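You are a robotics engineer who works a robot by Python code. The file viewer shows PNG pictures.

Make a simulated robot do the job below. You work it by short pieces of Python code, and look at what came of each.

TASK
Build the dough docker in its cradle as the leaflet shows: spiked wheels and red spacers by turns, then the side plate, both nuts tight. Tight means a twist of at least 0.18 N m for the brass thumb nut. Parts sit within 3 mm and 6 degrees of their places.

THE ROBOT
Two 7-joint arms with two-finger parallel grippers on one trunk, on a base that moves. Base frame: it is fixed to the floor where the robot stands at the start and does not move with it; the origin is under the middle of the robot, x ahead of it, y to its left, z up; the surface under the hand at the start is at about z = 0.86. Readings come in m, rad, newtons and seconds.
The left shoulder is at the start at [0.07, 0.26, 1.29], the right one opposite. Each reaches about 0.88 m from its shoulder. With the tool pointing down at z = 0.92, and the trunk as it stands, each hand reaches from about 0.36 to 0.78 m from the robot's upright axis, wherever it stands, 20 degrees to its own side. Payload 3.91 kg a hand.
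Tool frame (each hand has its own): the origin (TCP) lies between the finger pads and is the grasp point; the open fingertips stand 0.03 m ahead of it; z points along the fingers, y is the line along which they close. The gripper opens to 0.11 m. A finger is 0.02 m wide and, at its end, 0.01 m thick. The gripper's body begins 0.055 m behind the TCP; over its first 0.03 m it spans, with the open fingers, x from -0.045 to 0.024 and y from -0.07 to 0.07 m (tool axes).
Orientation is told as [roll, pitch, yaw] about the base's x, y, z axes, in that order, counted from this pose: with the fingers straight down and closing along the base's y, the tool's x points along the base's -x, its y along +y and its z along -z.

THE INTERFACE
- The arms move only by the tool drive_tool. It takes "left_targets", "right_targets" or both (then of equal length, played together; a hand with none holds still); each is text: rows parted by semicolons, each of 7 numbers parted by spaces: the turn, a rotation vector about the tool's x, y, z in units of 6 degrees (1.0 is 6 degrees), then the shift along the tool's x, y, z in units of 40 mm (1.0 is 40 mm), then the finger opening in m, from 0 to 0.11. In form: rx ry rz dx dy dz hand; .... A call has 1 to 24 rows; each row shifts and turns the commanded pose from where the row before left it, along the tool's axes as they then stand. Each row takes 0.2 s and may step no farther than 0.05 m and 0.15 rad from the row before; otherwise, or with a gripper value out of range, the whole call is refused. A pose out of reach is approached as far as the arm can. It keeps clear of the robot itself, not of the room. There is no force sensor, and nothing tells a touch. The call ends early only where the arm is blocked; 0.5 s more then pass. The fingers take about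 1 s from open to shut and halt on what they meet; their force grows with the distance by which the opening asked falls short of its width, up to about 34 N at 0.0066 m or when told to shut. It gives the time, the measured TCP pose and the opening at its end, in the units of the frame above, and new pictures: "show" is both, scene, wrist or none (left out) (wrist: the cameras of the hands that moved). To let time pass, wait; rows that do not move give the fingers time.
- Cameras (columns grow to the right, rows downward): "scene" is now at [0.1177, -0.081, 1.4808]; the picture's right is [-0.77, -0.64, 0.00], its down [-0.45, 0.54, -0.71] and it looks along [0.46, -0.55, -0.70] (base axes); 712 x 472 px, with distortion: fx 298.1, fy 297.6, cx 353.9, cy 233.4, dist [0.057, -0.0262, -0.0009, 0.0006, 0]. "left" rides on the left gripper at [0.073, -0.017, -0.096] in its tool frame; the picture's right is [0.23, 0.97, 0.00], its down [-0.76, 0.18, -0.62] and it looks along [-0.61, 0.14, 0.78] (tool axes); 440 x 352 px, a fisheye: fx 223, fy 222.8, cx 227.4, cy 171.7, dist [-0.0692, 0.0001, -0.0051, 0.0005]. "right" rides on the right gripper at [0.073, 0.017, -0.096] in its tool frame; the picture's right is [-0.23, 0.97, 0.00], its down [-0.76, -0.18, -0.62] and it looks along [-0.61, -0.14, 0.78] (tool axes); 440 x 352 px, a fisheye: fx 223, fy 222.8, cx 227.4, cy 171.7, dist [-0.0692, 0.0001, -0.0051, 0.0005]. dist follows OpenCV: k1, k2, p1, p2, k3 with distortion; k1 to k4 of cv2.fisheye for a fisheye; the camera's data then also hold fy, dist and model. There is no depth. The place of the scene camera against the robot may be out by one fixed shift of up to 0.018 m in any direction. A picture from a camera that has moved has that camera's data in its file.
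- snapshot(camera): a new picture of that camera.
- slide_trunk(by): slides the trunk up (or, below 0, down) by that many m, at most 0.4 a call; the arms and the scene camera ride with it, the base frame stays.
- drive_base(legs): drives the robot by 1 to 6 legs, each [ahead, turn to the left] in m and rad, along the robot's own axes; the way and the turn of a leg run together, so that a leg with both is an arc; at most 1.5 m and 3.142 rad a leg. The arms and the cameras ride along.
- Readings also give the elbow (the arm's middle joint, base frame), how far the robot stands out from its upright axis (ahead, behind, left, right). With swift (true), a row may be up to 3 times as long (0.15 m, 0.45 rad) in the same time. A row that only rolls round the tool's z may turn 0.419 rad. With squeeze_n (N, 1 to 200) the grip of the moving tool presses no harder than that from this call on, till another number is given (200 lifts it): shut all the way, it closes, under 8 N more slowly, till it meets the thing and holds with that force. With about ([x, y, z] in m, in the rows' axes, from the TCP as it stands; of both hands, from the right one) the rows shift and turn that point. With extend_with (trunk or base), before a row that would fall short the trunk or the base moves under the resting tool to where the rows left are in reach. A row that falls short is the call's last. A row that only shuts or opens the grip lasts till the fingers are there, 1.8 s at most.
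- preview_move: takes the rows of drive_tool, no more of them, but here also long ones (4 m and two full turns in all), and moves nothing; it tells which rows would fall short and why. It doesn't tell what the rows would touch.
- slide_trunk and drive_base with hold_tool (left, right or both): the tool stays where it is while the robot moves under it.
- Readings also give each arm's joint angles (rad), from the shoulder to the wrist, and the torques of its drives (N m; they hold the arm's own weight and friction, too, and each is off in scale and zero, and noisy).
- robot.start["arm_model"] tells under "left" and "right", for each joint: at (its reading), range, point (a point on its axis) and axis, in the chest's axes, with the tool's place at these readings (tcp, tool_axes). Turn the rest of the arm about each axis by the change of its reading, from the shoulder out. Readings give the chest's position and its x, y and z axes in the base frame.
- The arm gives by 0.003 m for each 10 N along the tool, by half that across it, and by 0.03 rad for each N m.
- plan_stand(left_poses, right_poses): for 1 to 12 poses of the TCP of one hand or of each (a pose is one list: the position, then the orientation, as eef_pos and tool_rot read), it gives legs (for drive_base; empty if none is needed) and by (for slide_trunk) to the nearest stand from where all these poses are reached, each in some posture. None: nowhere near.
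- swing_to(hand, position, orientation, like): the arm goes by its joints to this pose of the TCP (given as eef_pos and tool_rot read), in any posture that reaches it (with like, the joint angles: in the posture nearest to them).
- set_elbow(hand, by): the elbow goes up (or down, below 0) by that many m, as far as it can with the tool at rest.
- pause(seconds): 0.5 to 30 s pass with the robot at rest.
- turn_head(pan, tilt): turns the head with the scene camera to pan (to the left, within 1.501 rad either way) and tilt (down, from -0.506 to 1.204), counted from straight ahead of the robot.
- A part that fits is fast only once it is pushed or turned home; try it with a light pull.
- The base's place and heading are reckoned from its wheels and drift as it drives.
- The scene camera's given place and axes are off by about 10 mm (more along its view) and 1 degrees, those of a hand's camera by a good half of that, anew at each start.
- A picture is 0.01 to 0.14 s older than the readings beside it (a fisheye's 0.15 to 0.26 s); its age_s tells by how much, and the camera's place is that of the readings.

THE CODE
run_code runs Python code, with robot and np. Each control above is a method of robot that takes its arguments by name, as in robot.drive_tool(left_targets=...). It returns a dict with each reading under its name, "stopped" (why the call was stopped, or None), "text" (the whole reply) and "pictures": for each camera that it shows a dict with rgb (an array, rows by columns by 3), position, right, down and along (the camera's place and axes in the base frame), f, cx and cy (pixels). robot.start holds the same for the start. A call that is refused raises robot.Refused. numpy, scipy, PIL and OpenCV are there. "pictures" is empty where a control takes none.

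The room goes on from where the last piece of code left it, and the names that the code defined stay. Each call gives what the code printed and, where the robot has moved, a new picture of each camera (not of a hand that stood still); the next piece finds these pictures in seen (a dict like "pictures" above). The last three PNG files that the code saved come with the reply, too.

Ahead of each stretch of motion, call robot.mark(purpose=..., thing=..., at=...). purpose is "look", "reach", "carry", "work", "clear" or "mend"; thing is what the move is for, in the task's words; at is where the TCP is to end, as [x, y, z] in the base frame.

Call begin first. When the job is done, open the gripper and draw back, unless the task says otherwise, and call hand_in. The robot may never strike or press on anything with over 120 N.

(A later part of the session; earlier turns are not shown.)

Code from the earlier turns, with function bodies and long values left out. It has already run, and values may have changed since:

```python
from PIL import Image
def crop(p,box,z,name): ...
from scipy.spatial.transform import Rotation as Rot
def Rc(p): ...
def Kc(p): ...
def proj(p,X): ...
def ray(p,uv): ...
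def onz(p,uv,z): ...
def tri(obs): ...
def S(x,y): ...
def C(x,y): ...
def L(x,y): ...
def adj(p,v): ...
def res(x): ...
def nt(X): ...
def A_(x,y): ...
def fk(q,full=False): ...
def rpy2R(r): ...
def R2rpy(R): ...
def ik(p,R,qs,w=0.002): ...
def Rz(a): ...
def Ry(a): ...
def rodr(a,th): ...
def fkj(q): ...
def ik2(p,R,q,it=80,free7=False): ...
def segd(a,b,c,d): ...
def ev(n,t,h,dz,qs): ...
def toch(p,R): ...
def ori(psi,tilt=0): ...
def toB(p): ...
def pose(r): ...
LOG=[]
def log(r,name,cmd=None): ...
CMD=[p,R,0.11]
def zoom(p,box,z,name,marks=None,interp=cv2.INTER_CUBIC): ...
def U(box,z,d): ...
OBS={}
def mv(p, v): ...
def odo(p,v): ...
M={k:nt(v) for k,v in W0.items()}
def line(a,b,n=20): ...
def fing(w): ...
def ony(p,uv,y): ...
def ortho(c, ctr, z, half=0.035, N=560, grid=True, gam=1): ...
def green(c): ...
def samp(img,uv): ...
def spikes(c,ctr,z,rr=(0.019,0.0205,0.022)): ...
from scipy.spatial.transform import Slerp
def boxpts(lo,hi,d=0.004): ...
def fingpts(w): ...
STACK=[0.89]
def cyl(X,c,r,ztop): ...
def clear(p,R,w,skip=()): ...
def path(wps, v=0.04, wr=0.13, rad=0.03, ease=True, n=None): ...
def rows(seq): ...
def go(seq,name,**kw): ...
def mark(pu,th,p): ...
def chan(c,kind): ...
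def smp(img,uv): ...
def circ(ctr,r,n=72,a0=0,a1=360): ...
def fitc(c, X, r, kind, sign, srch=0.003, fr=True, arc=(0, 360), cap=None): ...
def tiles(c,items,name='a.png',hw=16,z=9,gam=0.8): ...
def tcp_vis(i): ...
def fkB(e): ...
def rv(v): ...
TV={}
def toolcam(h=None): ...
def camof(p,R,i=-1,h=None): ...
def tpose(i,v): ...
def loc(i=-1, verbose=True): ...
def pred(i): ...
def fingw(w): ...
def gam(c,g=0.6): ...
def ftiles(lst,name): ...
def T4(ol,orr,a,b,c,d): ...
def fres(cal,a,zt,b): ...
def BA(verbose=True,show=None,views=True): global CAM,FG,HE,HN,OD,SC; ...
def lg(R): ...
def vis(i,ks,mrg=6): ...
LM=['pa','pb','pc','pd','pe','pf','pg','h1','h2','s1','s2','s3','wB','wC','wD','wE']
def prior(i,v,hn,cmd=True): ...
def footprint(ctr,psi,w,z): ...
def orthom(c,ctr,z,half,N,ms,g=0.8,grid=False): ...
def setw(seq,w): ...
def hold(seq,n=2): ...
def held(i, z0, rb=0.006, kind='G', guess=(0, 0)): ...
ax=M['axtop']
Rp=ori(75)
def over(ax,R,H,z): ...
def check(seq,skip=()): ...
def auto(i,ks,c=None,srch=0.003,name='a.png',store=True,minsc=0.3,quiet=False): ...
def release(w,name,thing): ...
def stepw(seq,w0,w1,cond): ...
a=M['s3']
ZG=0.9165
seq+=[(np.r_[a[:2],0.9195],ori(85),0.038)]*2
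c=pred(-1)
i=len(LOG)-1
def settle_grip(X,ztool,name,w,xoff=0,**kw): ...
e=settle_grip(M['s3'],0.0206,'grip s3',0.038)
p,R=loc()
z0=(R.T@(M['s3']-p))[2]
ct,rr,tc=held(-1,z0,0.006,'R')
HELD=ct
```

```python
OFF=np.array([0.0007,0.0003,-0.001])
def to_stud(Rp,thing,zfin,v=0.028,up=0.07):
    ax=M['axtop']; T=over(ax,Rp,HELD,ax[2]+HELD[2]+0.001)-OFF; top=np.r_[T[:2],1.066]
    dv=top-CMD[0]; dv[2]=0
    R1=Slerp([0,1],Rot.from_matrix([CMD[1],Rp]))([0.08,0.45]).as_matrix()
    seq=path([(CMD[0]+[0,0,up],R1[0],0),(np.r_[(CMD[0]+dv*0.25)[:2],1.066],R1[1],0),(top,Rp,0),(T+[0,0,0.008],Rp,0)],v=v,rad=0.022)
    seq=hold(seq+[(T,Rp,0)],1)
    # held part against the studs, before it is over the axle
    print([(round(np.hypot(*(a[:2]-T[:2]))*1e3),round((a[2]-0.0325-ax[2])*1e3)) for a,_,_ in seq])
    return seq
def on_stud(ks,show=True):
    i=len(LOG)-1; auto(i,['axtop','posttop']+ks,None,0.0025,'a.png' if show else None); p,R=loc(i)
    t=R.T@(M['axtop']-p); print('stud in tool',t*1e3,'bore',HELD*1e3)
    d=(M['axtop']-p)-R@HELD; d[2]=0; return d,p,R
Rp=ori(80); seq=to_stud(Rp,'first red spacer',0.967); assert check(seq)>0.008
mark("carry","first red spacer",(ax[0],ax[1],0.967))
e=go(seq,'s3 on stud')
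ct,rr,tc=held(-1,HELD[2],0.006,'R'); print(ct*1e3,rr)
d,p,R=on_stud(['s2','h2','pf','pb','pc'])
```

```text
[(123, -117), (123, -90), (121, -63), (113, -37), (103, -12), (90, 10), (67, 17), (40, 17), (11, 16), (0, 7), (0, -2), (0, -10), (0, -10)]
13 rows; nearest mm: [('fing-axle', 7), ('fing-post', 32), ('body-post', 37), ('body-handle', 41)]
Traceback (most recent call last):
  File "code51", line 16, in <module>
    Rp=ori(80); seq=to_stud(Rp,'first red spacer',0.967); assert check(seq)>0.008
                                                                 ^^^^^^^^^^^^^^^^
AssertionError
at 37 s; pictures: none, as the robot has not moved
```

```python
mark("carry","first red spacer",(ax[0],ax[1],0.967))
e=go(seq,'s3 on stud')
ct,rr,tc=held(-1,HELD[2],0.006,'R'); print(ct*1e3,rr)
d,p,R=on_stud(['s2','h2','pf','pb','pc'])
```

```text
18 s3 on stud t 40.2 stop None p [ 0.6443 -0.2708  1.039 ] grip 0.0214 q [ 1.92   0.714 -2.044  2.168 -1.225  0.086  1.587] tq [17.61, -1.91, 6.06, -0.27, 0.02, -0.07, 0.03]
   err mm [ 0.8  0.5 -0.5] rot mrad [ 4.6 -2.8  1.8]
[-1.1353 -0.3634 20.5341] 0.005449720695604377
axtop [-1.8 -0.5] r1.4 q0.61 | posttop [-1.  -1.6] r2.0 q0.64 | s2 [-3.8  0.1] r5.6 q0.69 | h2 [-1.9 -1.6] r2.8 q0.93 | pf [-4.2 -1.5] r4.5 q0.59 | pb(NO) [0.3 1.3] r4.6 q0.02 | pc(NO) [-5.2 -4.2] r2.4 q0.54 | 
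loc 18 [ 0.6451 -0.2699  1.0393] vs cmd [ 1.6  1.4 -0.2  3.9 -3.3  2.8] {'axtop': [-0.7, -0.9], 'posttop': [1.3, 0.3], 's2': [-1.1, 0.0], 'h2': [0.2, 0.3], 'pf': [-0.6, 0.6]}
stud in tool [ 0.8593  0.6239 22.3236] bore [-0.4731 -0.1093 20.5341]
at 40 s; pictures: scene, right, a.png
```

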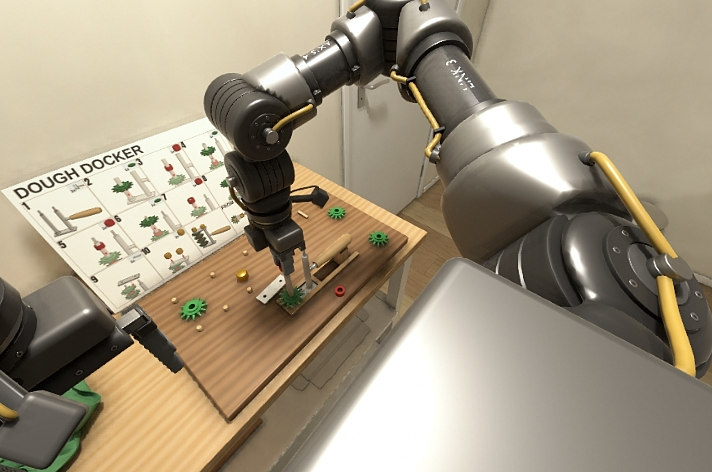

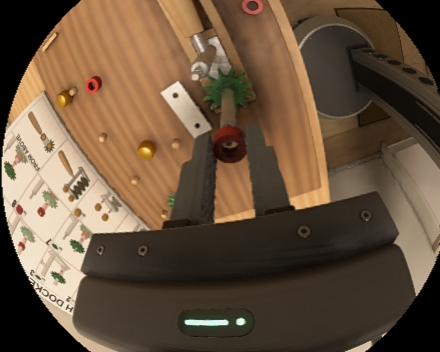

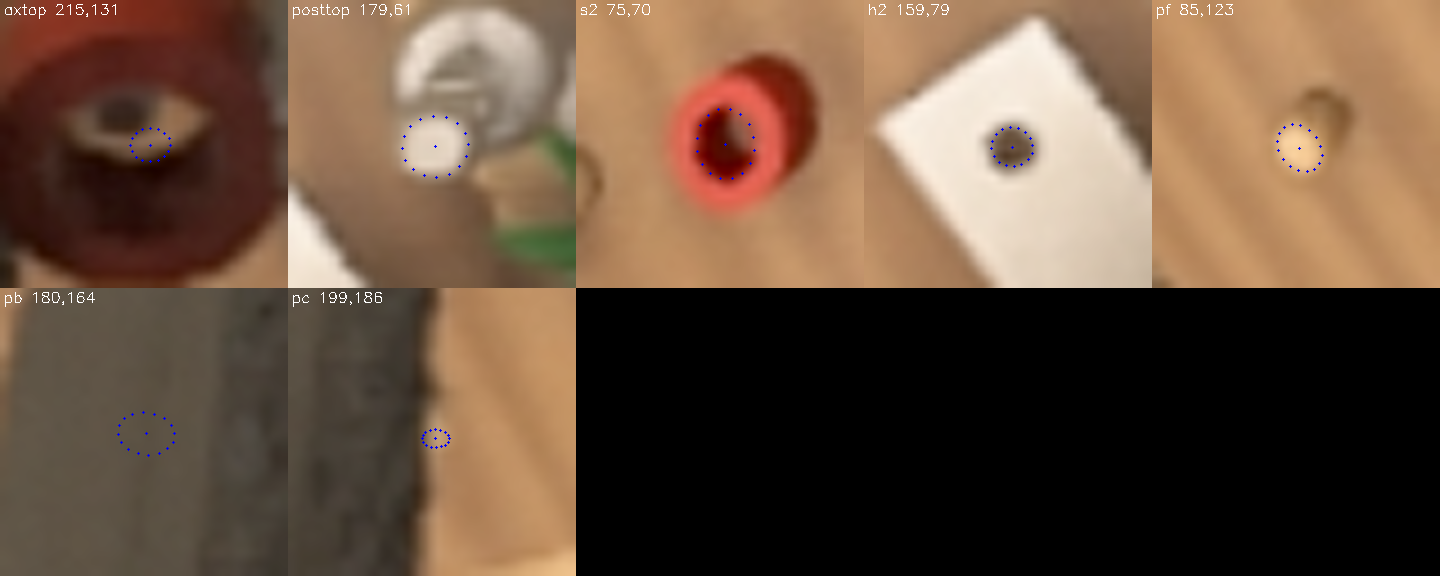

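```python
OBS[18]={}
def rest(name='rest'):
    r=robot.pause(seconds=0.5); return log(r,name,(CMD[0].copy(),CMD[1].copy()))
e=rest()
def on_stud(ks,kind='R'):
    i=len(LOG)-1; auto(i,['posttop']+ks,None,0.002,None); p,R=loc(i)
    t=R.T@(M['axtop']-p); ct,rr,tc=held(i,HELD[2],0.006,kind,HELD[:2]); print('stud in tool',t*1e3,'bore',HELD*1e3,'now',ct*1e3,round(rr*1e3,1))
    zoom(gam(tc,0.65),(200,115,260,180),14,'a.png',[proj(CAM[i],circ(M['axtop'],0.002,16)),proj(tc,circ(HELD,0.006,32))])
    d=(M['axtop']-p)-R@HELD; d[2]=0; print('shift',d*1e3); return d,p,R
d,p,R=on_stud(['s2','h2','h1','pf','pa','pe','s1'])
```

```text
19 rest t 40.7 stop None p [ 0.6441 -0.2699  1.0385] grip 0.0214 q [ 1.92   0.714 -2.044  2.169 -1.225  0.084  1.59 ] tq [17.46, -2.06, 6.31, -0.76, -0.04, -0.03, 0.0]
   err mm [ 0.6  1.4 -1. ] rot mrad [ 4.6 -2.8  1.8]
posttop [ 0.4 -0.1] r2.1 q0.64 | s2 [0.1 0.1] r5.6 q0.70 | h2 [ 0.3 -0. ] r2.9 q0.95 | h1 [ 0.4 -0.3] r2.2 q1.09 | pf [0.8 0.1] r4.6 q0.57 | pa [ 0.6 -0.1] r4.6 q0.55 | pe [ 0.8 -0.2] r4.8 q0.61 | s1 [0.3 0.9] r6.0 q0.69 | 
loc 19 [ 0.6434 -0.2702  1.0385] vs cmd [-0.1  1.1 -1.   3.8 -1.7  3.3] {'posttop': [0.1, 0.1], 's2': [-0.2, -0.0], 'h2': [-0.1, 0.0], 'h1': [0.1, 0.2], 'pf': [0.1, -0.2], 'pa': [0.1, 0.0], 'pe': [0.2, -0.0], 's1': [-0.4, -0.6]}
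stud in tool [ 0.2449 -1.0109 21.5526] bore [-0.4731 -0.1093 20.5341] now [-1.0758 -0.6465 20.5341] 5.5
shift [ 0.7678 -0.8573  0.    ]
at 41 s; pictures: scene, a.png
```

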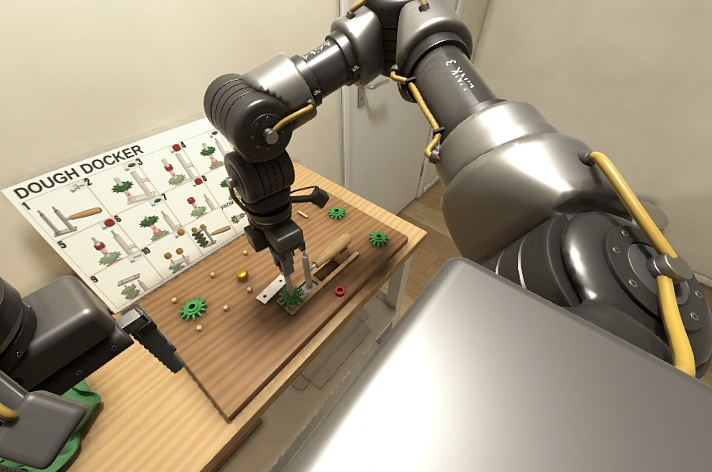

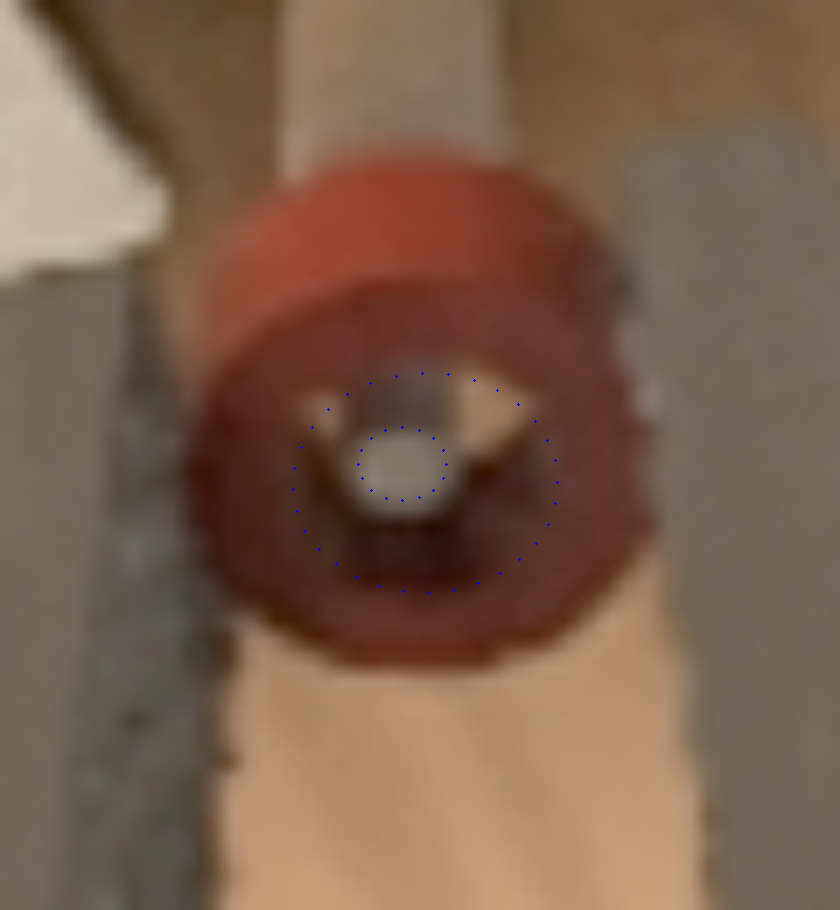

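```python
for i in (14,15):
    auto(i,['posttop','s2','s3','pf','pb'],None,0.003,None); loc(i)
print(LOG[14]['r']['chest position'],LOG[13]['r']['chest position'],LOG[19]['r']['chest position'])
```

```text
posttop(NO) [-1.3 -1.8] r1.8 q0.28 | s2 [-4.   0.3] r5.5 q0.73 | s3 [-2.7 -0.6] r5.5 q0.73 | pf [-4.3 -1.1] r4.4 q0.55 | pb [-2.3 -3.7] r4.8 q0.53 | 
loc 14 [ 0.646  -0.2705  0.9669] vs cmd [ 0.9  0.6  0.4 -3.   2.8 -1.5] {'s2': [-0.3, 0.1], 's3': [0.0, 0.0], 'pf': [-0.1, -0.1], 'pb': [0.3, 0.2]}
posttop [-0.2 -0.8] r2.0 q0.33 | s2 [-0.8  0.1] r5.7 q0.73 | s3 [-0.3 -0.4] r5.7 q0.72 | pf [-0.6 -0.6] r4.9 q0.54 | pb [0.4 0.2] r5.2 q0.58 | 
loc 15 [ 0.6459 -0.2704  0.9642] vs cmd [ 0.9  0.7 -2.3 -3.2  3.9 -2. ] {'posttop': [0.1, 0.1], 's2': [-0.3, -0.1], 's3': [-0.1, -0.1], 'pf': [0.0, 0.1], 'pb': [-0.0, -0.6]}
[0.1885, -0.0665, 1.2901] [0.189, -0.0674, 1.2909] [0.1899, -0.067, 1.291]
at 41 s; pictures: none, as the robot has not moved
```

```python
def down(d,zend,w,thing,name):
    c0=CMD[0]+d; z=c0[2]; Rp=CMD[1]; zs=[z-0.002]
    for st in (0.005,0.006,0.008,0.011,0.013,0.013,0.013):
        if zs[-1]-st>zend+0.004: zs.append(zs[-1]-st)
    if zs[-1]-zend>0.008: zs.append(zend+0.003)
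    zs+=[zend,zend]
    seq=[(np.array([c0[0]-0.0011*np.clip((z-0.012-zz)/0.04,0,1),c0[1],zz]),Rp,0.0) for zz in zs]
    print(np.round(zs,4)); check(seq)
    e=go(seq,name+' down'); 
    return e
e=down(d,0.968,0.034,'first red spacer','s3')
zoom(gam(e['cam'],0.8),(140,60,320,230),5,'a.png')
```

```text
[1.0375 1.0325 1.0265 1.0185 1.0075 0.9945 0.9815 0.971  0.968  0.968 ]
10 rows; nearest mm: [('fing-axle', 4), ('body-axle', 6), ('body-post', 21), ('fing-handle', 24)]
20 s3 down t 42.9 stop None p [ 0.6438 -0.2718  0.9699] grip 0.021 q [ 1.758  0.696 -2.101  2.096 -1.14  -0.073  1.527] tq [17.69, -0.79, 5.11, 0.72, -0.7, -0.02, 0.07]
   err mm [0.6 0.4 1.9] rot mrad [3.3 1.4 0.8]
at 43 s; pictures: scene, right, a.png
```

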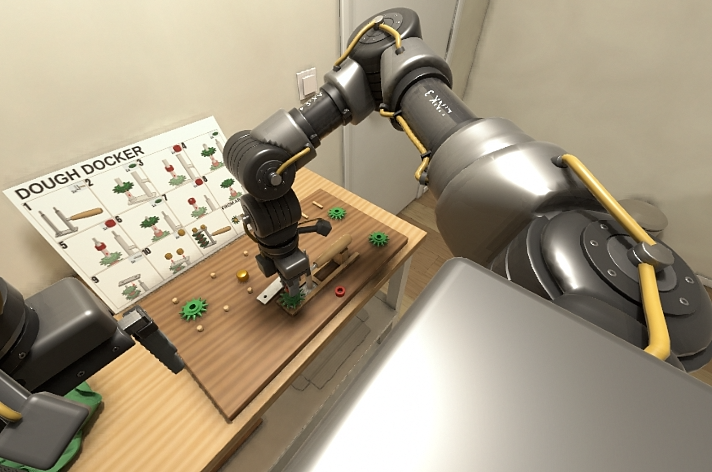

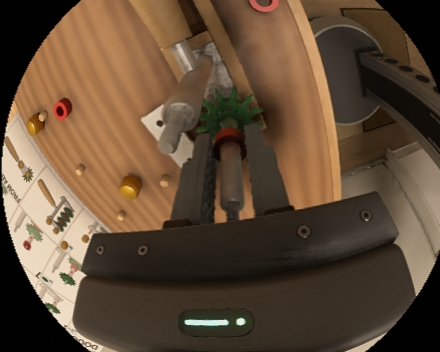

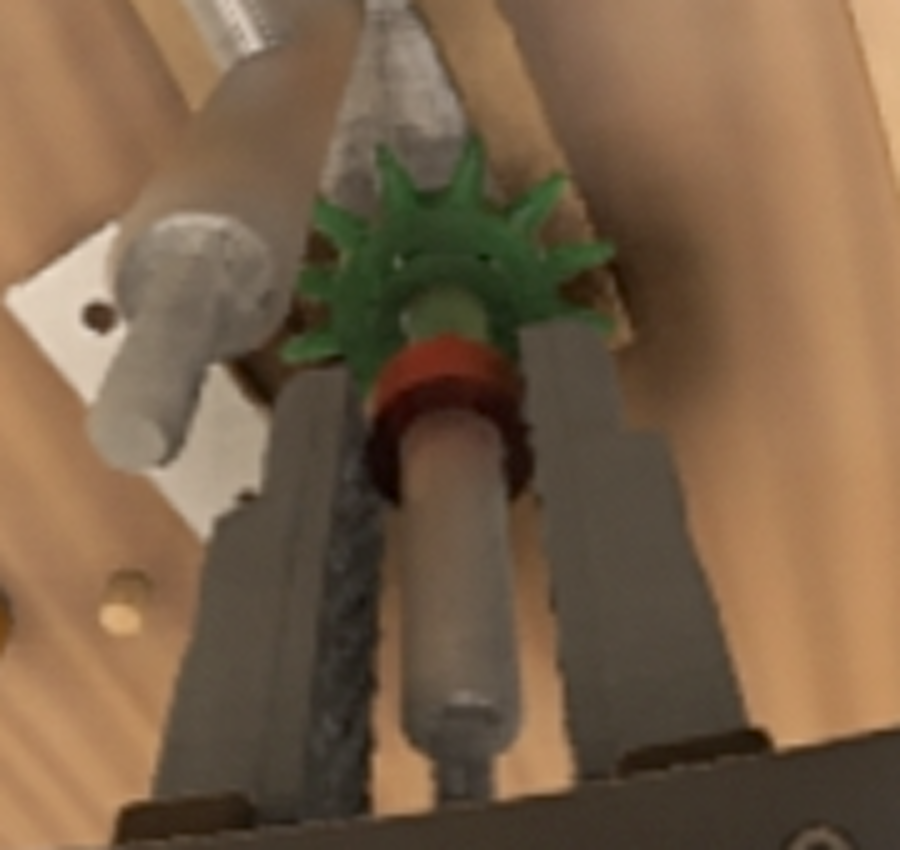

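```python
def reach(a,Rg,w0,w1,zend,ztop=1.068,v=0.036,zmid=0.965):
    p0=CMD[0]; dv=np.r_[a[:2]-p0[:2],0]; L_=np.linalg.norm(dv); u=dv/L_
    R1=Slerp([0,1],Rot.from_matrix([CMD[1],Rg]))([0.8]).as_matrix()[0]
    seq=path([((p0[0],p0[1],ztop),CMD[1],0),(np.r_[(p0+u*(L_-0.012))[:2],ztop-0.005],R1,0),((a[0],a[1],zmid),Rg,0),((a[0],a[1],zend+0.004),Rg,0)],v=v,rad=0.028)
    seq=stepw(seq,w0,w1,lambda p:np.linalg.norm(p[:2]-p0[:2])>0.03)
    return hold(seq+[(np.r_[a[:2],zend],Rg,w1)],2)
mark("clear","first red spacer",CMD[0])
e=go([(CMD[0].copy(),CMD[1],0.036)],'release s3')
STACK[0]=0.92; a=M['wB']
seq=reach(a,ori(47.6),0.036,0.067,0.920); assert check(seq)>0.004
mark("reach","second spiked wheel",(a[0],a[1],0.915))
e=go(seq,'at wB')
print(vis(-1,LM)); c=pred(-1); zoom(c,(40,0,420,250),4,'b.png',[proj(c,list(M.values()))])
zoom(e['scene'],(250,230,350,330),8,'c.png')
```

```text
21 release s3 t 43.9 stop None p [ 0.6454 -0.273   0.9685] grip 0.036 q [ 1.758  0.7   -2.101  2.096 -1.14  -0.073  1.524] tq [18.45, -1.6, 6.18, 0.37, -0.09, 0.04, 0.08]
   err mm [ 2.2 -0.9  0.5] rot mrad [3.3 1.4 0.8]
17 rows; nearest mm: [('fing-pc', 8), ('fing-axle', 11), ('body-axle', 16), ('fing-handle', 25)]
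22 at wB t 47.4 stop None p [ 0.7898 -0.1207  0.9192] grip 0.0667 q [ 1.602  0.159 -2.072  1.274 -1.105  0.175  1.895] tq [23.98, -0.18, 5.75, -1.47, 0.04, -0.07, 0.0]
   err mm [-0.  -0.6 -0.8] rot mrad [-0.1  2.8  3.3]
['pb', 'pc', 'pd', 'pe', 'pf', 'wB']
at 47 s; pictures: scene, right, b.png, c.png
```

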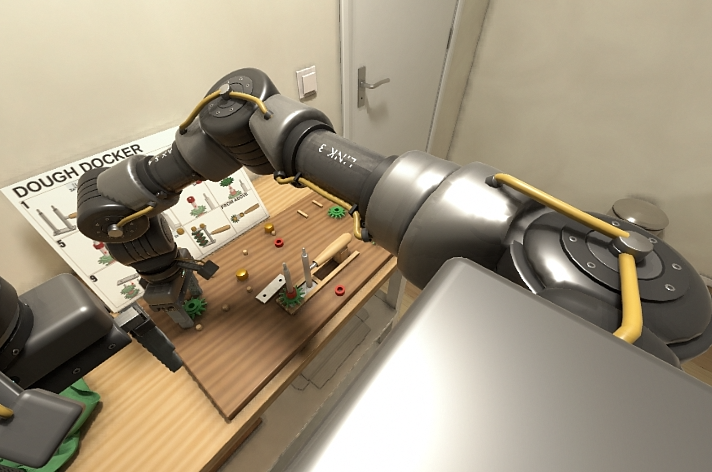

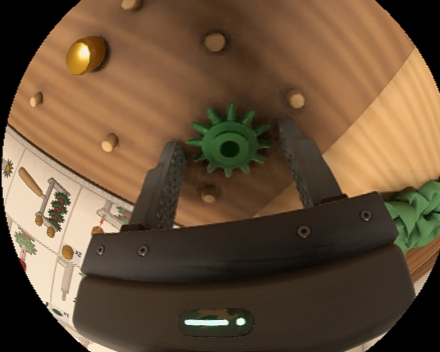

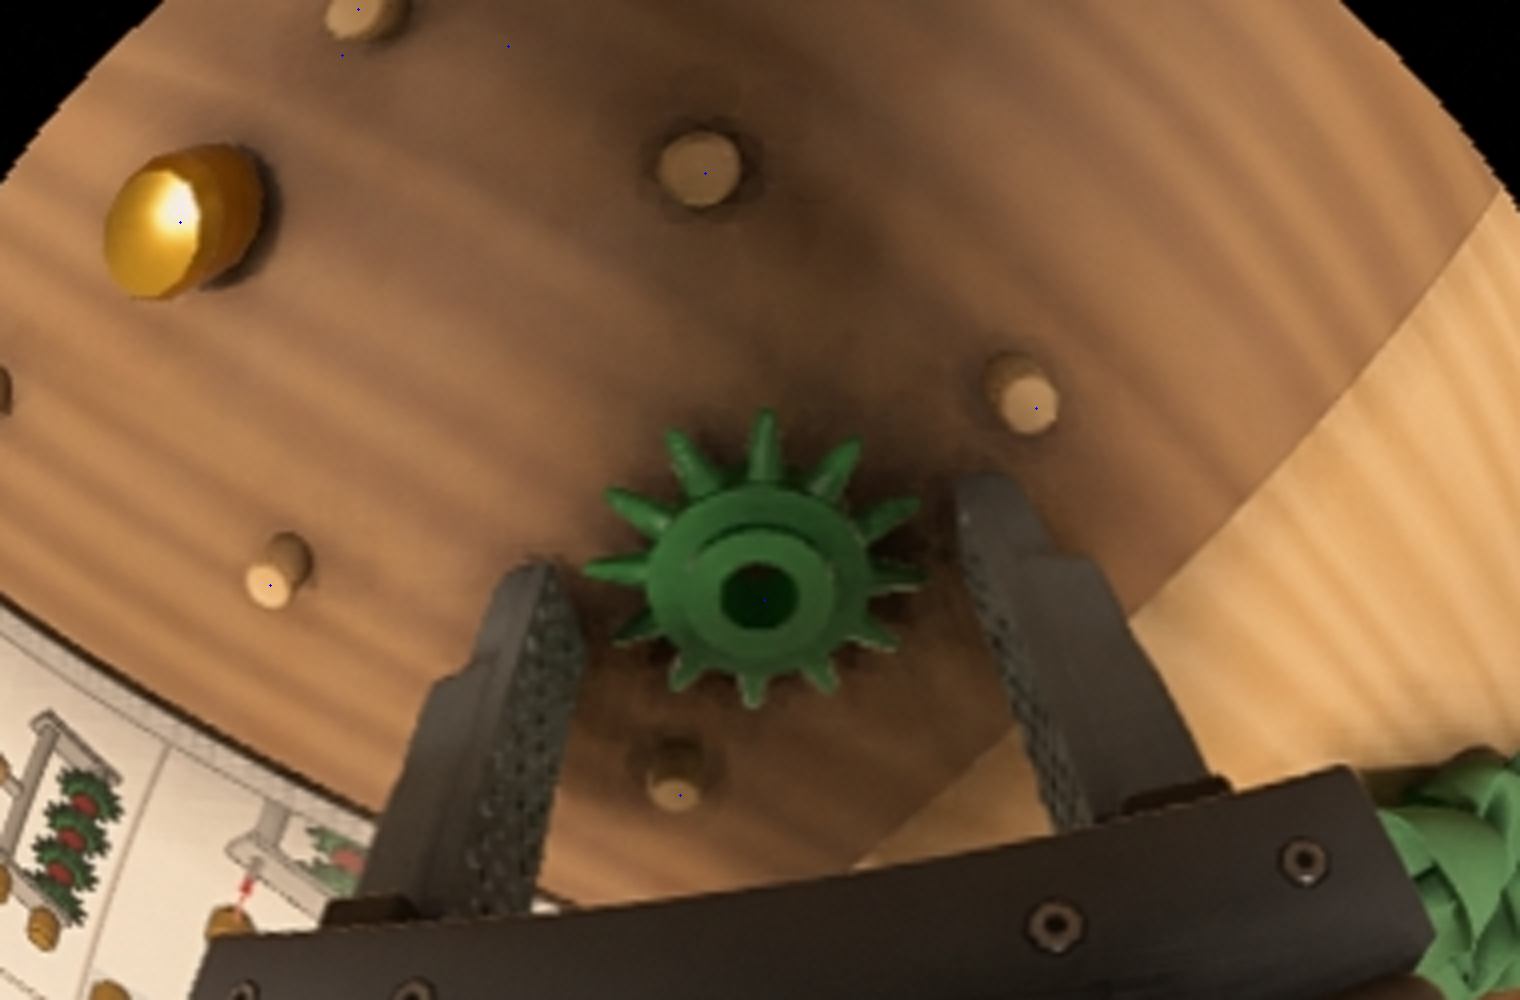

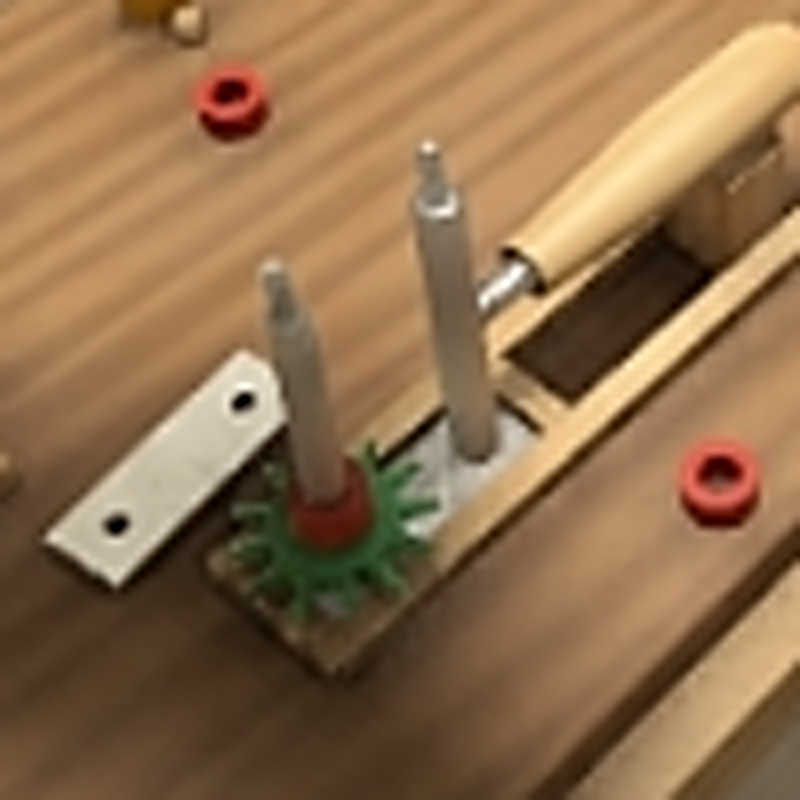

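```python
auto(-1,['wB','pb','pc','pd','pe','pf'],None,0.003)
BA(show=['wB','axtop'],views=1)
def wheel_rel(k):
    i=len(LOG)-1; p,R=tpose(i,TV[i]); ph=spikes(CAM[i],M[k],M[k][2]-0.0075,(0.022,0.024,0.026))
    dy=((ph[1]+15-np.degrees(np.arctan2(R[1,1],R[0,1])))+15)%30-15
    print('in tool',R.T@(M[k]-p)*1e3,ph,'yaw to add',dy,'px',proj(CAM[i],M[k])); return dy
dy=wheel_rel('wB')
```

```text
wB [ 0.1 -1. ] r6.1 q0.70 | pb [ 0.1 -0.1] r4.8 q0.55 | pc [ 0.2 -1.1] r4.7 q0.62 | pd [ 0.5 -0.8] r4.6 q0.53 | pe [ 0.6 -0.6] r4.7 q0.58 | pf [ 0.4 -0.3] r4.7 q0.55 | 
cost 114.1 hand [ 0.0761  0.0153 -0.0978] [-0.0115  0.005   0.0018] sd [0.0004 0.0003 0.0009 0.0013 0.0014 0.0013] finger [0.0098 0.0296 0.0007] [0.0001 0.0007 0.0002]
22 [-0.1  0.3  0.5 -0.3  1.2  0.8] [-0.1 -0.3 -0.3 -0.4  4.   4. ]
axtop [ 0.6445 -0.2707  1.017 ] [0.3 0.4 1. ]
wB [ 0.7899 -0.1206  0.8997] [0.5 0.6 1.1]
S1 {'s3': [-0.1, 0.8]}
S0 {'wA': [-0.2, 0.8], 'c1': [-0.3, 1.1]}
22 {'pb': [-0.9, -0.1]}
in tool [-0.0021 -0.3236 20.0227] (np.int64(12), np.float64(2.739041328430176)) yaw to add -0.09215894855356055 px [[229.401  149.1025]]
at 47 s; pictures: a.png
```

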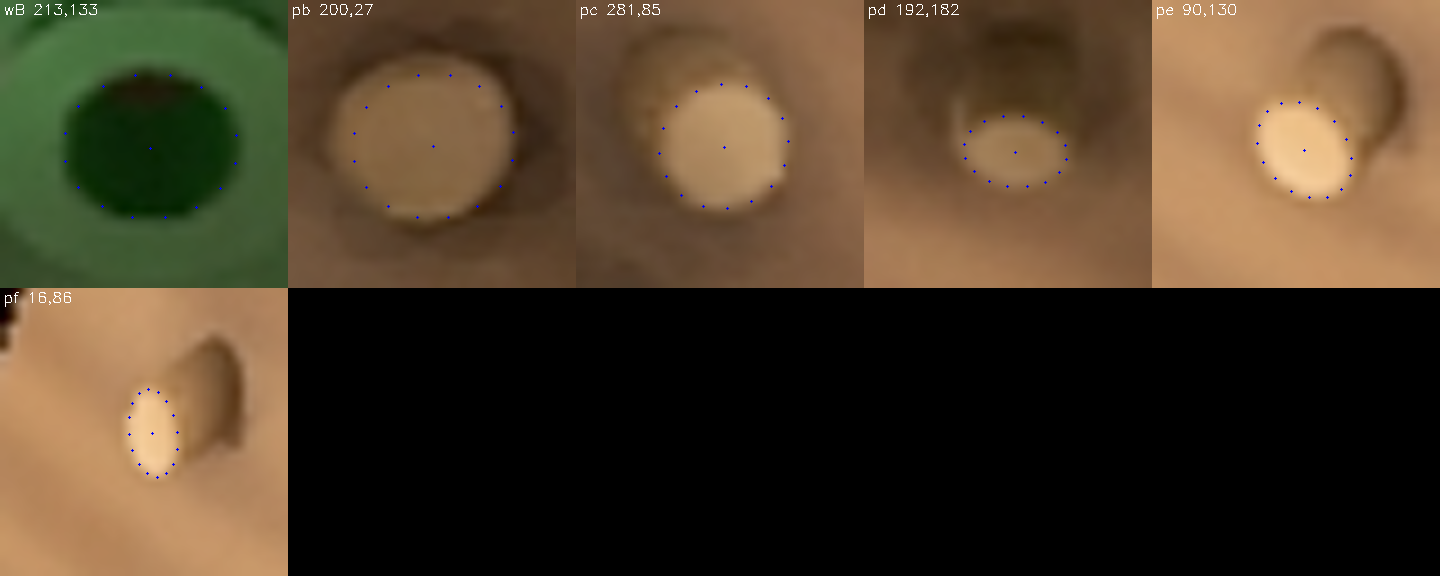

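```python
del OBS[22]['pb']; loc(22)
e=settle_grip(M['wB'],0.0156,'grip wB',0.067,xoff=-0.0002)
auto(-1,['pc','pd','pe','pf'],None,0.002,None); p,R=loc()
z0=(R.T@(M['wB']-p))[2]; ct,rr,tc=held(-1,z0); HELD=ct; print(HELD*1e3,rr)
t9=held(9,0.0148)[2]
Image.fromarray(np.hstack([zoom(gam(x,0.7),(170,95,290,195),6,None) for x in (t9,tc)])).save('a.png')
```

```text
loc 22 [ 0.7897 -0.1203  0.9196] vs cmd [-0.1 -0.2 -0.4 -0.6  3.9  3.6] {'wB': [0.0, 0.1], 'pc': [0.0, 0.1], 'pd': [0.0, -0.1], 'pe': [-0.1, -0.1], 'pf': [-0.0, -0.1]}
shift [ 0.2609 -0.3842  4.3892]
23 grip wB t 48.9 stop None p [ 0.7895 -0.1218  0.9166] grip 0.0555 q [ 1.593  0.162 -2.07   1.274 -1.098  0.166  1.892] tq [24.97, -0.26, 5.85, -1.51, -0.1, 0.04, 0.02]
   err mm [-0.5 -1.2  1. ] rot mrad [1.9 5.  4.3]
pc [-0.7  0.1] r4.8 q0.56 | pd [ 0.2 -0.1] r4.4 q0.51 | pe [ 0.2 -0.4] r4.8 q0.56 | pf [ 0.2 -1.1] r4.8 q0.54 | 
loc 23 [ 0.7897 -0.1212  0.9152] vs cmd [-0.2 -0.6 -0.4  2.8  4.   2.2] {'pc': [-0.3, 0.2], 'pd': [0.4, -0.0], 'pe': [-0.1, -0.1], 'pf': [0.0, -0.0]}
[-0.9034 -0.173  15.5297] 0.006115337602152174
at 49 s; pictures: scene, right, a.png
```

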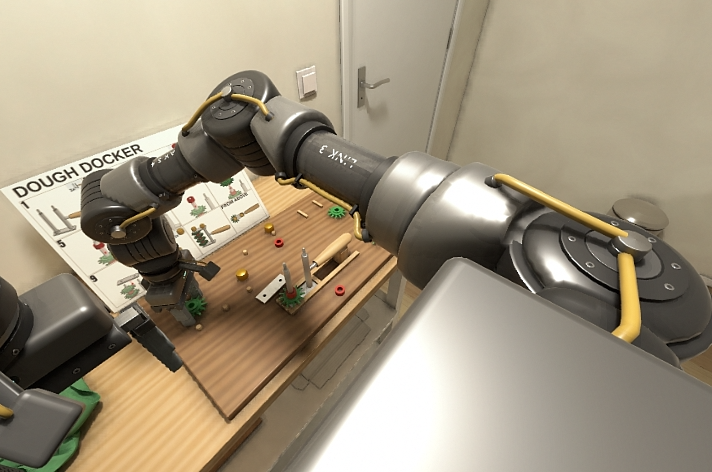

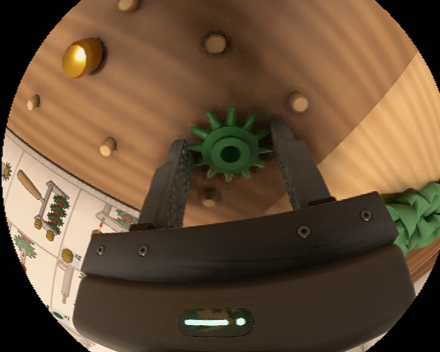

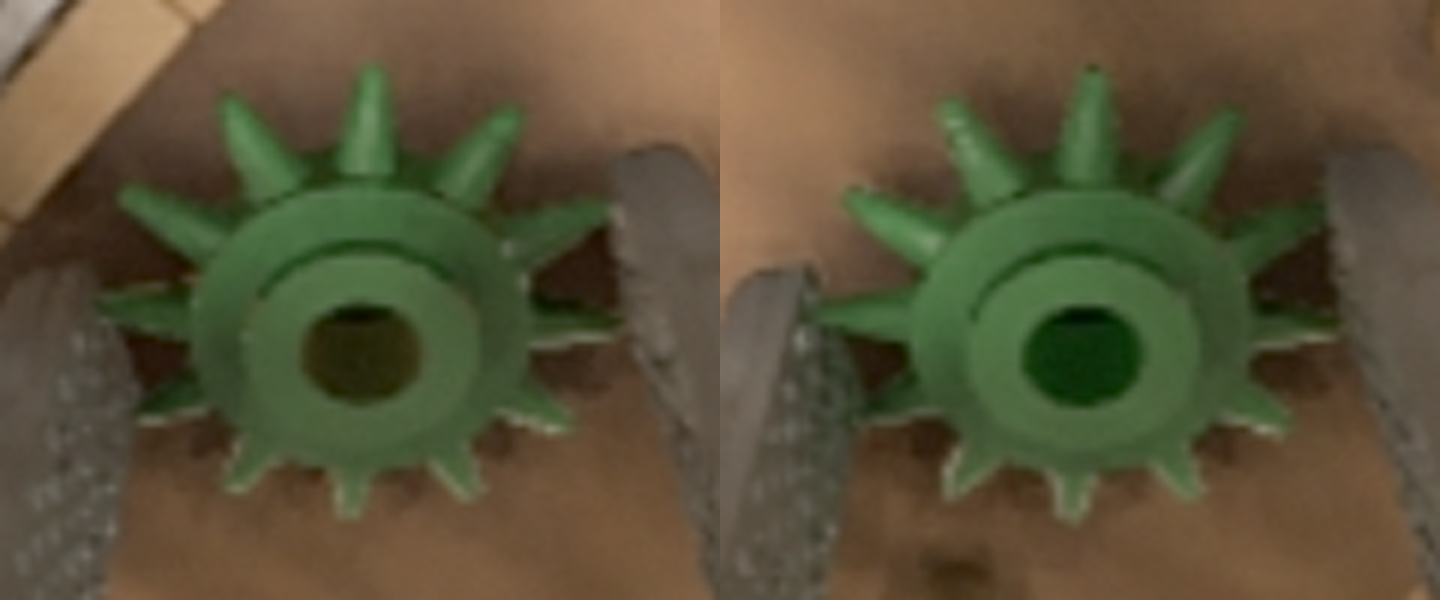

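```python
r=robot.pause(seconds=1.0); e=log(r,'hold wB',(CMD[0].copy(),CMD[1].copy()))
ct,rr,tc2=held(-1,z0); print(ct*1e3,rr)
Image.fromarray(np.hstack([zoom(gam(x,0.7),(170,95,290,195),6,None) for x in (tc,tc2)])).save('a.png')
```

```text
24 hold wB t 49.9 stop None p [ 0.7897 -0.1218  0.9163] grip 0.0555 q [ 1.593  0.162 -2.072  1.272 -1.098  0.166  1.892] tq [24.49, 0.24, 5.78, -1.03, -0.05, 0.02, 0.03]
   err mm [-0.3 -1.2  0.7] rot mrad [0.5 3.6 4.3]
[-0.8971 -0.165  15.5297] 0.006115997945368639
at 50 s; pictures: scene, a.png
```

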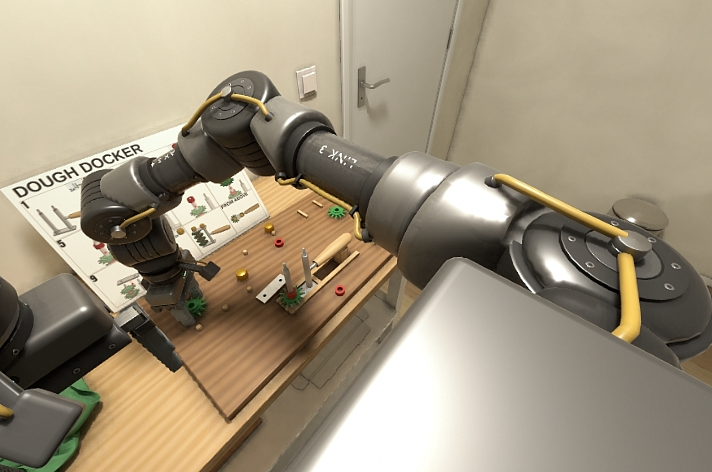

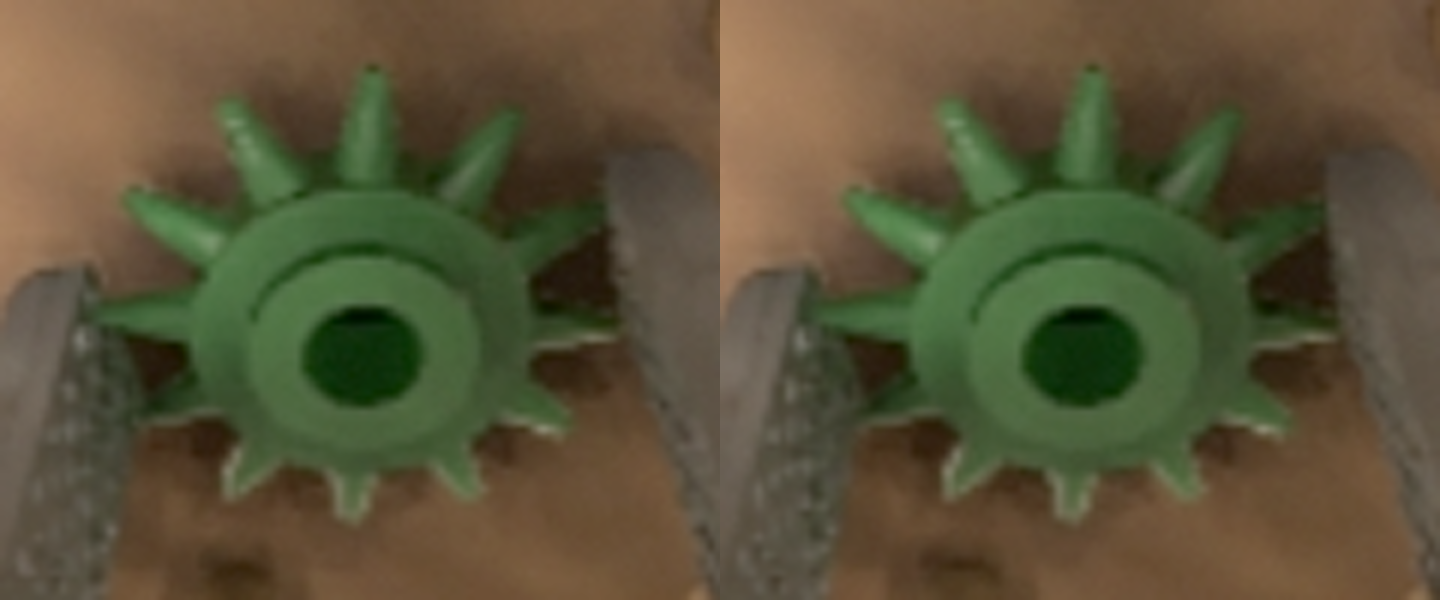

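```python
def to_stud(Rp,v=0.022,up=0.04,frac=0.55):
    ax=M['axtop']; T=over(ax,Rp,HELD,ax[2]+HELD[2]+0.001)-OFF; top=np.r_[T[:2],1.064]
    dv=top-CMD[0]; dv[2]=0; L_=np.linalg.norm(dv); u=dv/L_
    R1=Slerp([0,1],Rot.from_matrix([CMD[1],Rp]))([0.05,0.75]).as_matrix()
    seq=path([(CMD[0]+[0,0,up],R1[0],0),(np.r_[(top-u*min(0.07,L_*0.75))[:2],1.064],R1[1],0),(top,Rp,0),(T+[0,0,0.006],Rp,0)],v=v,rad=0.022)
    seq=hold(seq+[(T,Rp,0)],2)
    print([(round(np.hypot(*(a[:2]-T[:2]))*1e3),round((a[2]-0.0325-ax[2])*1e3)) for a,_,_ in seq])
    return seq
OFF=np.array([0.0,0.0007,-0.0008])
Rp=ori(75); seq=to_stud(Rp); assert check(seq)>0.004
mark("carry","second spiked wheel",(ax[0],ax[1],0.967))
e=go(seq,'wB on stud')
d,p,R=on_stud(['s2','h2','pf','pb','pc','pg'],'G')
```

```text
[(210, -122), (209, -102), (199, -86), (183, -72), (166, -59), (149, -47), (132, -34), (116, -21), (99, -8), (82, 5), (63, 13), (43, 15), (22, 15), (3, 10), (0, -2), (0, -9), (0, -15), (0, -15), (0, -15)]
19 rows; nearest mm: [('fing-pc', 10), ('fing-axle', 22), ('fing-pd', 30), ('fing-post', 33)]
25 wB on stud t 53.8 stop None p [ 0.645  -0.2702  1.0346] grip 0.0555 q [ 1.934  0.702 -2.07   2.162 -1.208  0.091  1.684] tq [18.66, -1.89, 6.34, -0.76, -0.12, 0.07, 0.0]
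   err mm [0.9 2.  0.3] rot mrad [-1.6  5.6 -4.9]
posttop [ 0.  -0.7] r2.2 q0.62 | s2 [-0.6  0.1] r5.5 q0.70 | h2 [-0.4 -0.3] r3.0 q0.87 | pf [-1.2 -0.6] r4.6 q0.55 | pb [-1.  -1.1] r4.9 q0.52 | pc [-0.6 -1.2] r4.3 q0.56 | pg [-0.6  0.5] r5.0 q0.95 | 
loc 25 [ 0.6446 -0.2705  1.0352] vs cmd [ 0.5  1.7  0.9 -2.   3.9 -5.2] {'posttop': [0.4, 0.1], 's2': [-0.1, -0.2], 'h2': [-0.1, -0.1], 'pf': [-0.1, 0.2], 'pb': [-0.2, 0.2], 'pc': [0.0, 0.1], 'pg': [-0.2, -0.4]}
stud in tool [ 0.1368 -0.0133 18.219 ] bore [-0.9034 -0.173  15.5297] now [-0.8033 -0.1633 15.5297] 6.2
shift [-0.4389 -0.9665  0.    ]
at 54 s; pictures: scene, right, a.png
```

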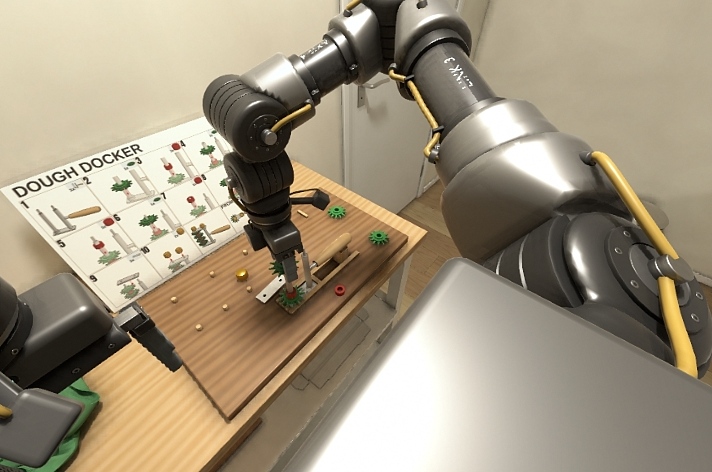

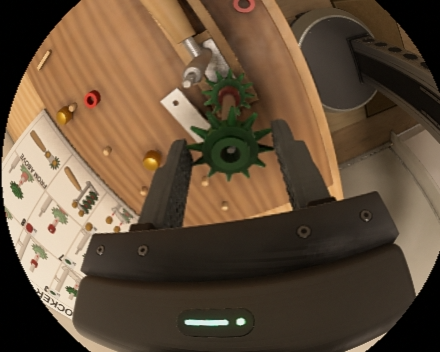

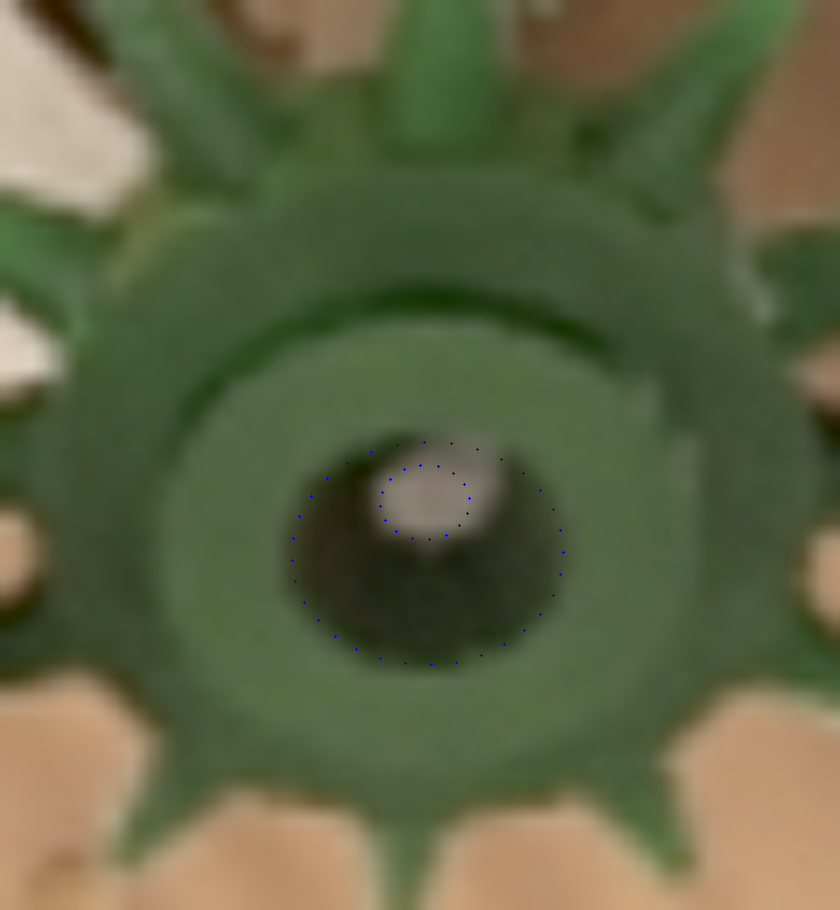

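```python
e=down(np.array([-0.0005,-0.0008,0]),0.9675,0.068,'second spiked wheel','wB')
zoom(gam(e['cam'],0.8),(140,60,320,230),5,'a.png')
```

```text
[1.0323 1.0273 1.0213 1.0133 1.0023 0.9893 0.9763 0.9705 0.9675 0.9675]
10 rows; nearest mm: [('body-axle', 6), ('fing-stack', 17), ('body-post', 19), ('fing-axle', 20)]
26 wB down t 56.1 stop None p [ 0.6419 -0.2726  0.9669] grip 0.0555 q [ 1.768  0.695 -2.117  2.101 -1.129 -0.072  1.618] tq [18.17, -0.87, 5.16, 0.84, -0.93, 0.01, 0.07]
   err mm [-0.5  0.4 -0.6] rot mrad [2.4 1.4 2.1]
at 56 s; pictures: scene, right, a.png
```

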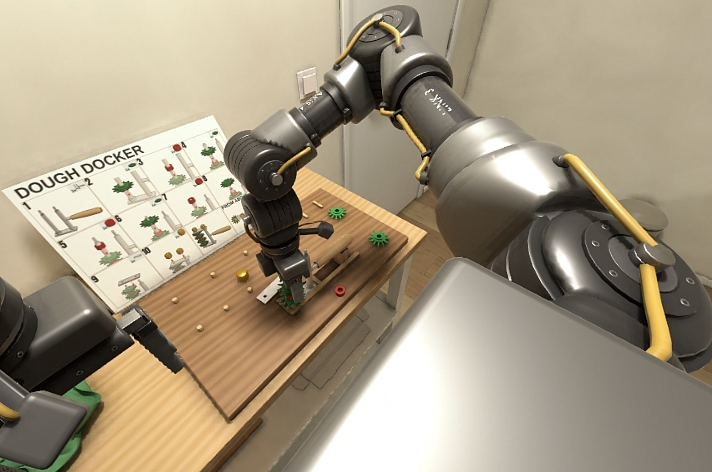

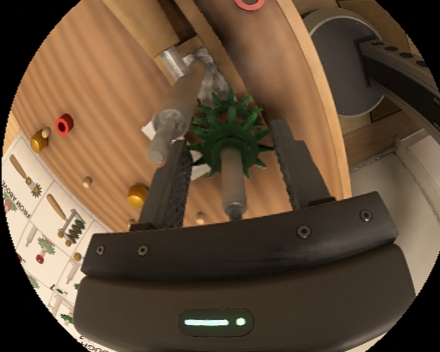

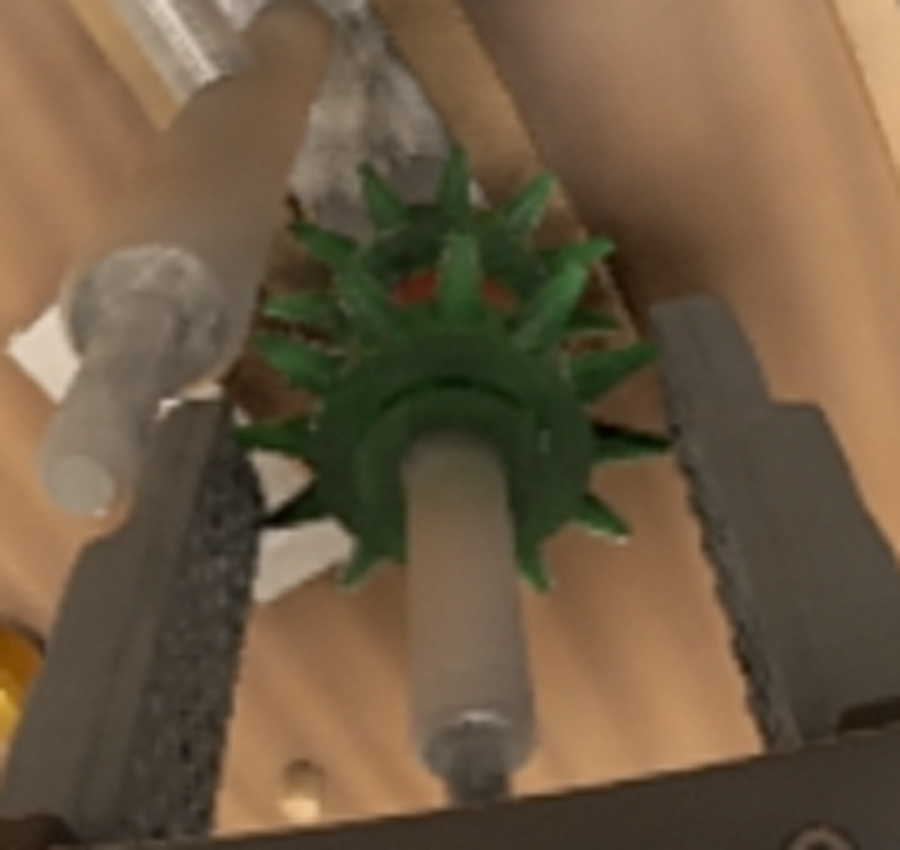

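```python
mark("clear","second spiked wheel",CMD[0])
e=go([(CMD[0].copy(),CMD[1],0.068)],'release wB')
STACK[0]=0.936; a=M['s2']
seq=reach(a,ori(110),0.068,0.037,0.920); assert check(seq)>0.004
mark("reach","second red spacer",(a[0],a[1],0.916))
e=go(seq,'at s2')
print(vis(-1,LM)); c=pred(-1); zoom(c,(40,0,420,250),4,'b.png',[proj(c,list(M.values()))])
zoom(e['scene'],(250,230,350,330),8,'c.png')
```

```text
27 release wB t 57.0 stop None p [ 0.6407 -0.2744  0.9674] grip 0.0677 q [ 1.768  0.696 -2.117  2.105 -1.131 -0.073  1.62 ] tq [18.96, -1.49, 6.13, 0.38, -0.08, 0.04, 0.06]
   err mm [-1.8 -1.4 -0.1] rot mrad [1.5 1.7 0.1]
16 rows; nearest mm: [('fing-stack', 12), ('fing-pg', 13), ('body-axle', 15), ('fing-axle', 22)]
28 at s2 t 61.0 stop None p [ 0.8011 -0.3596  0.919 ] grip 0.0383 q [ 1.635  0.595 -2.168  1.279 -1.04   0.208  0.386] tq [22.79, 0.25, 5.77, -1.47, -0.05, -0.02, 0.05]
   err mm [ 1.4  1.3 -1. ] rot mrad [ 4.4 -0.5  1.2]
['pf', 'pg', 's1', 's2', 's3']
at 61 s; pictures: scene, right, b.png, c.png
```

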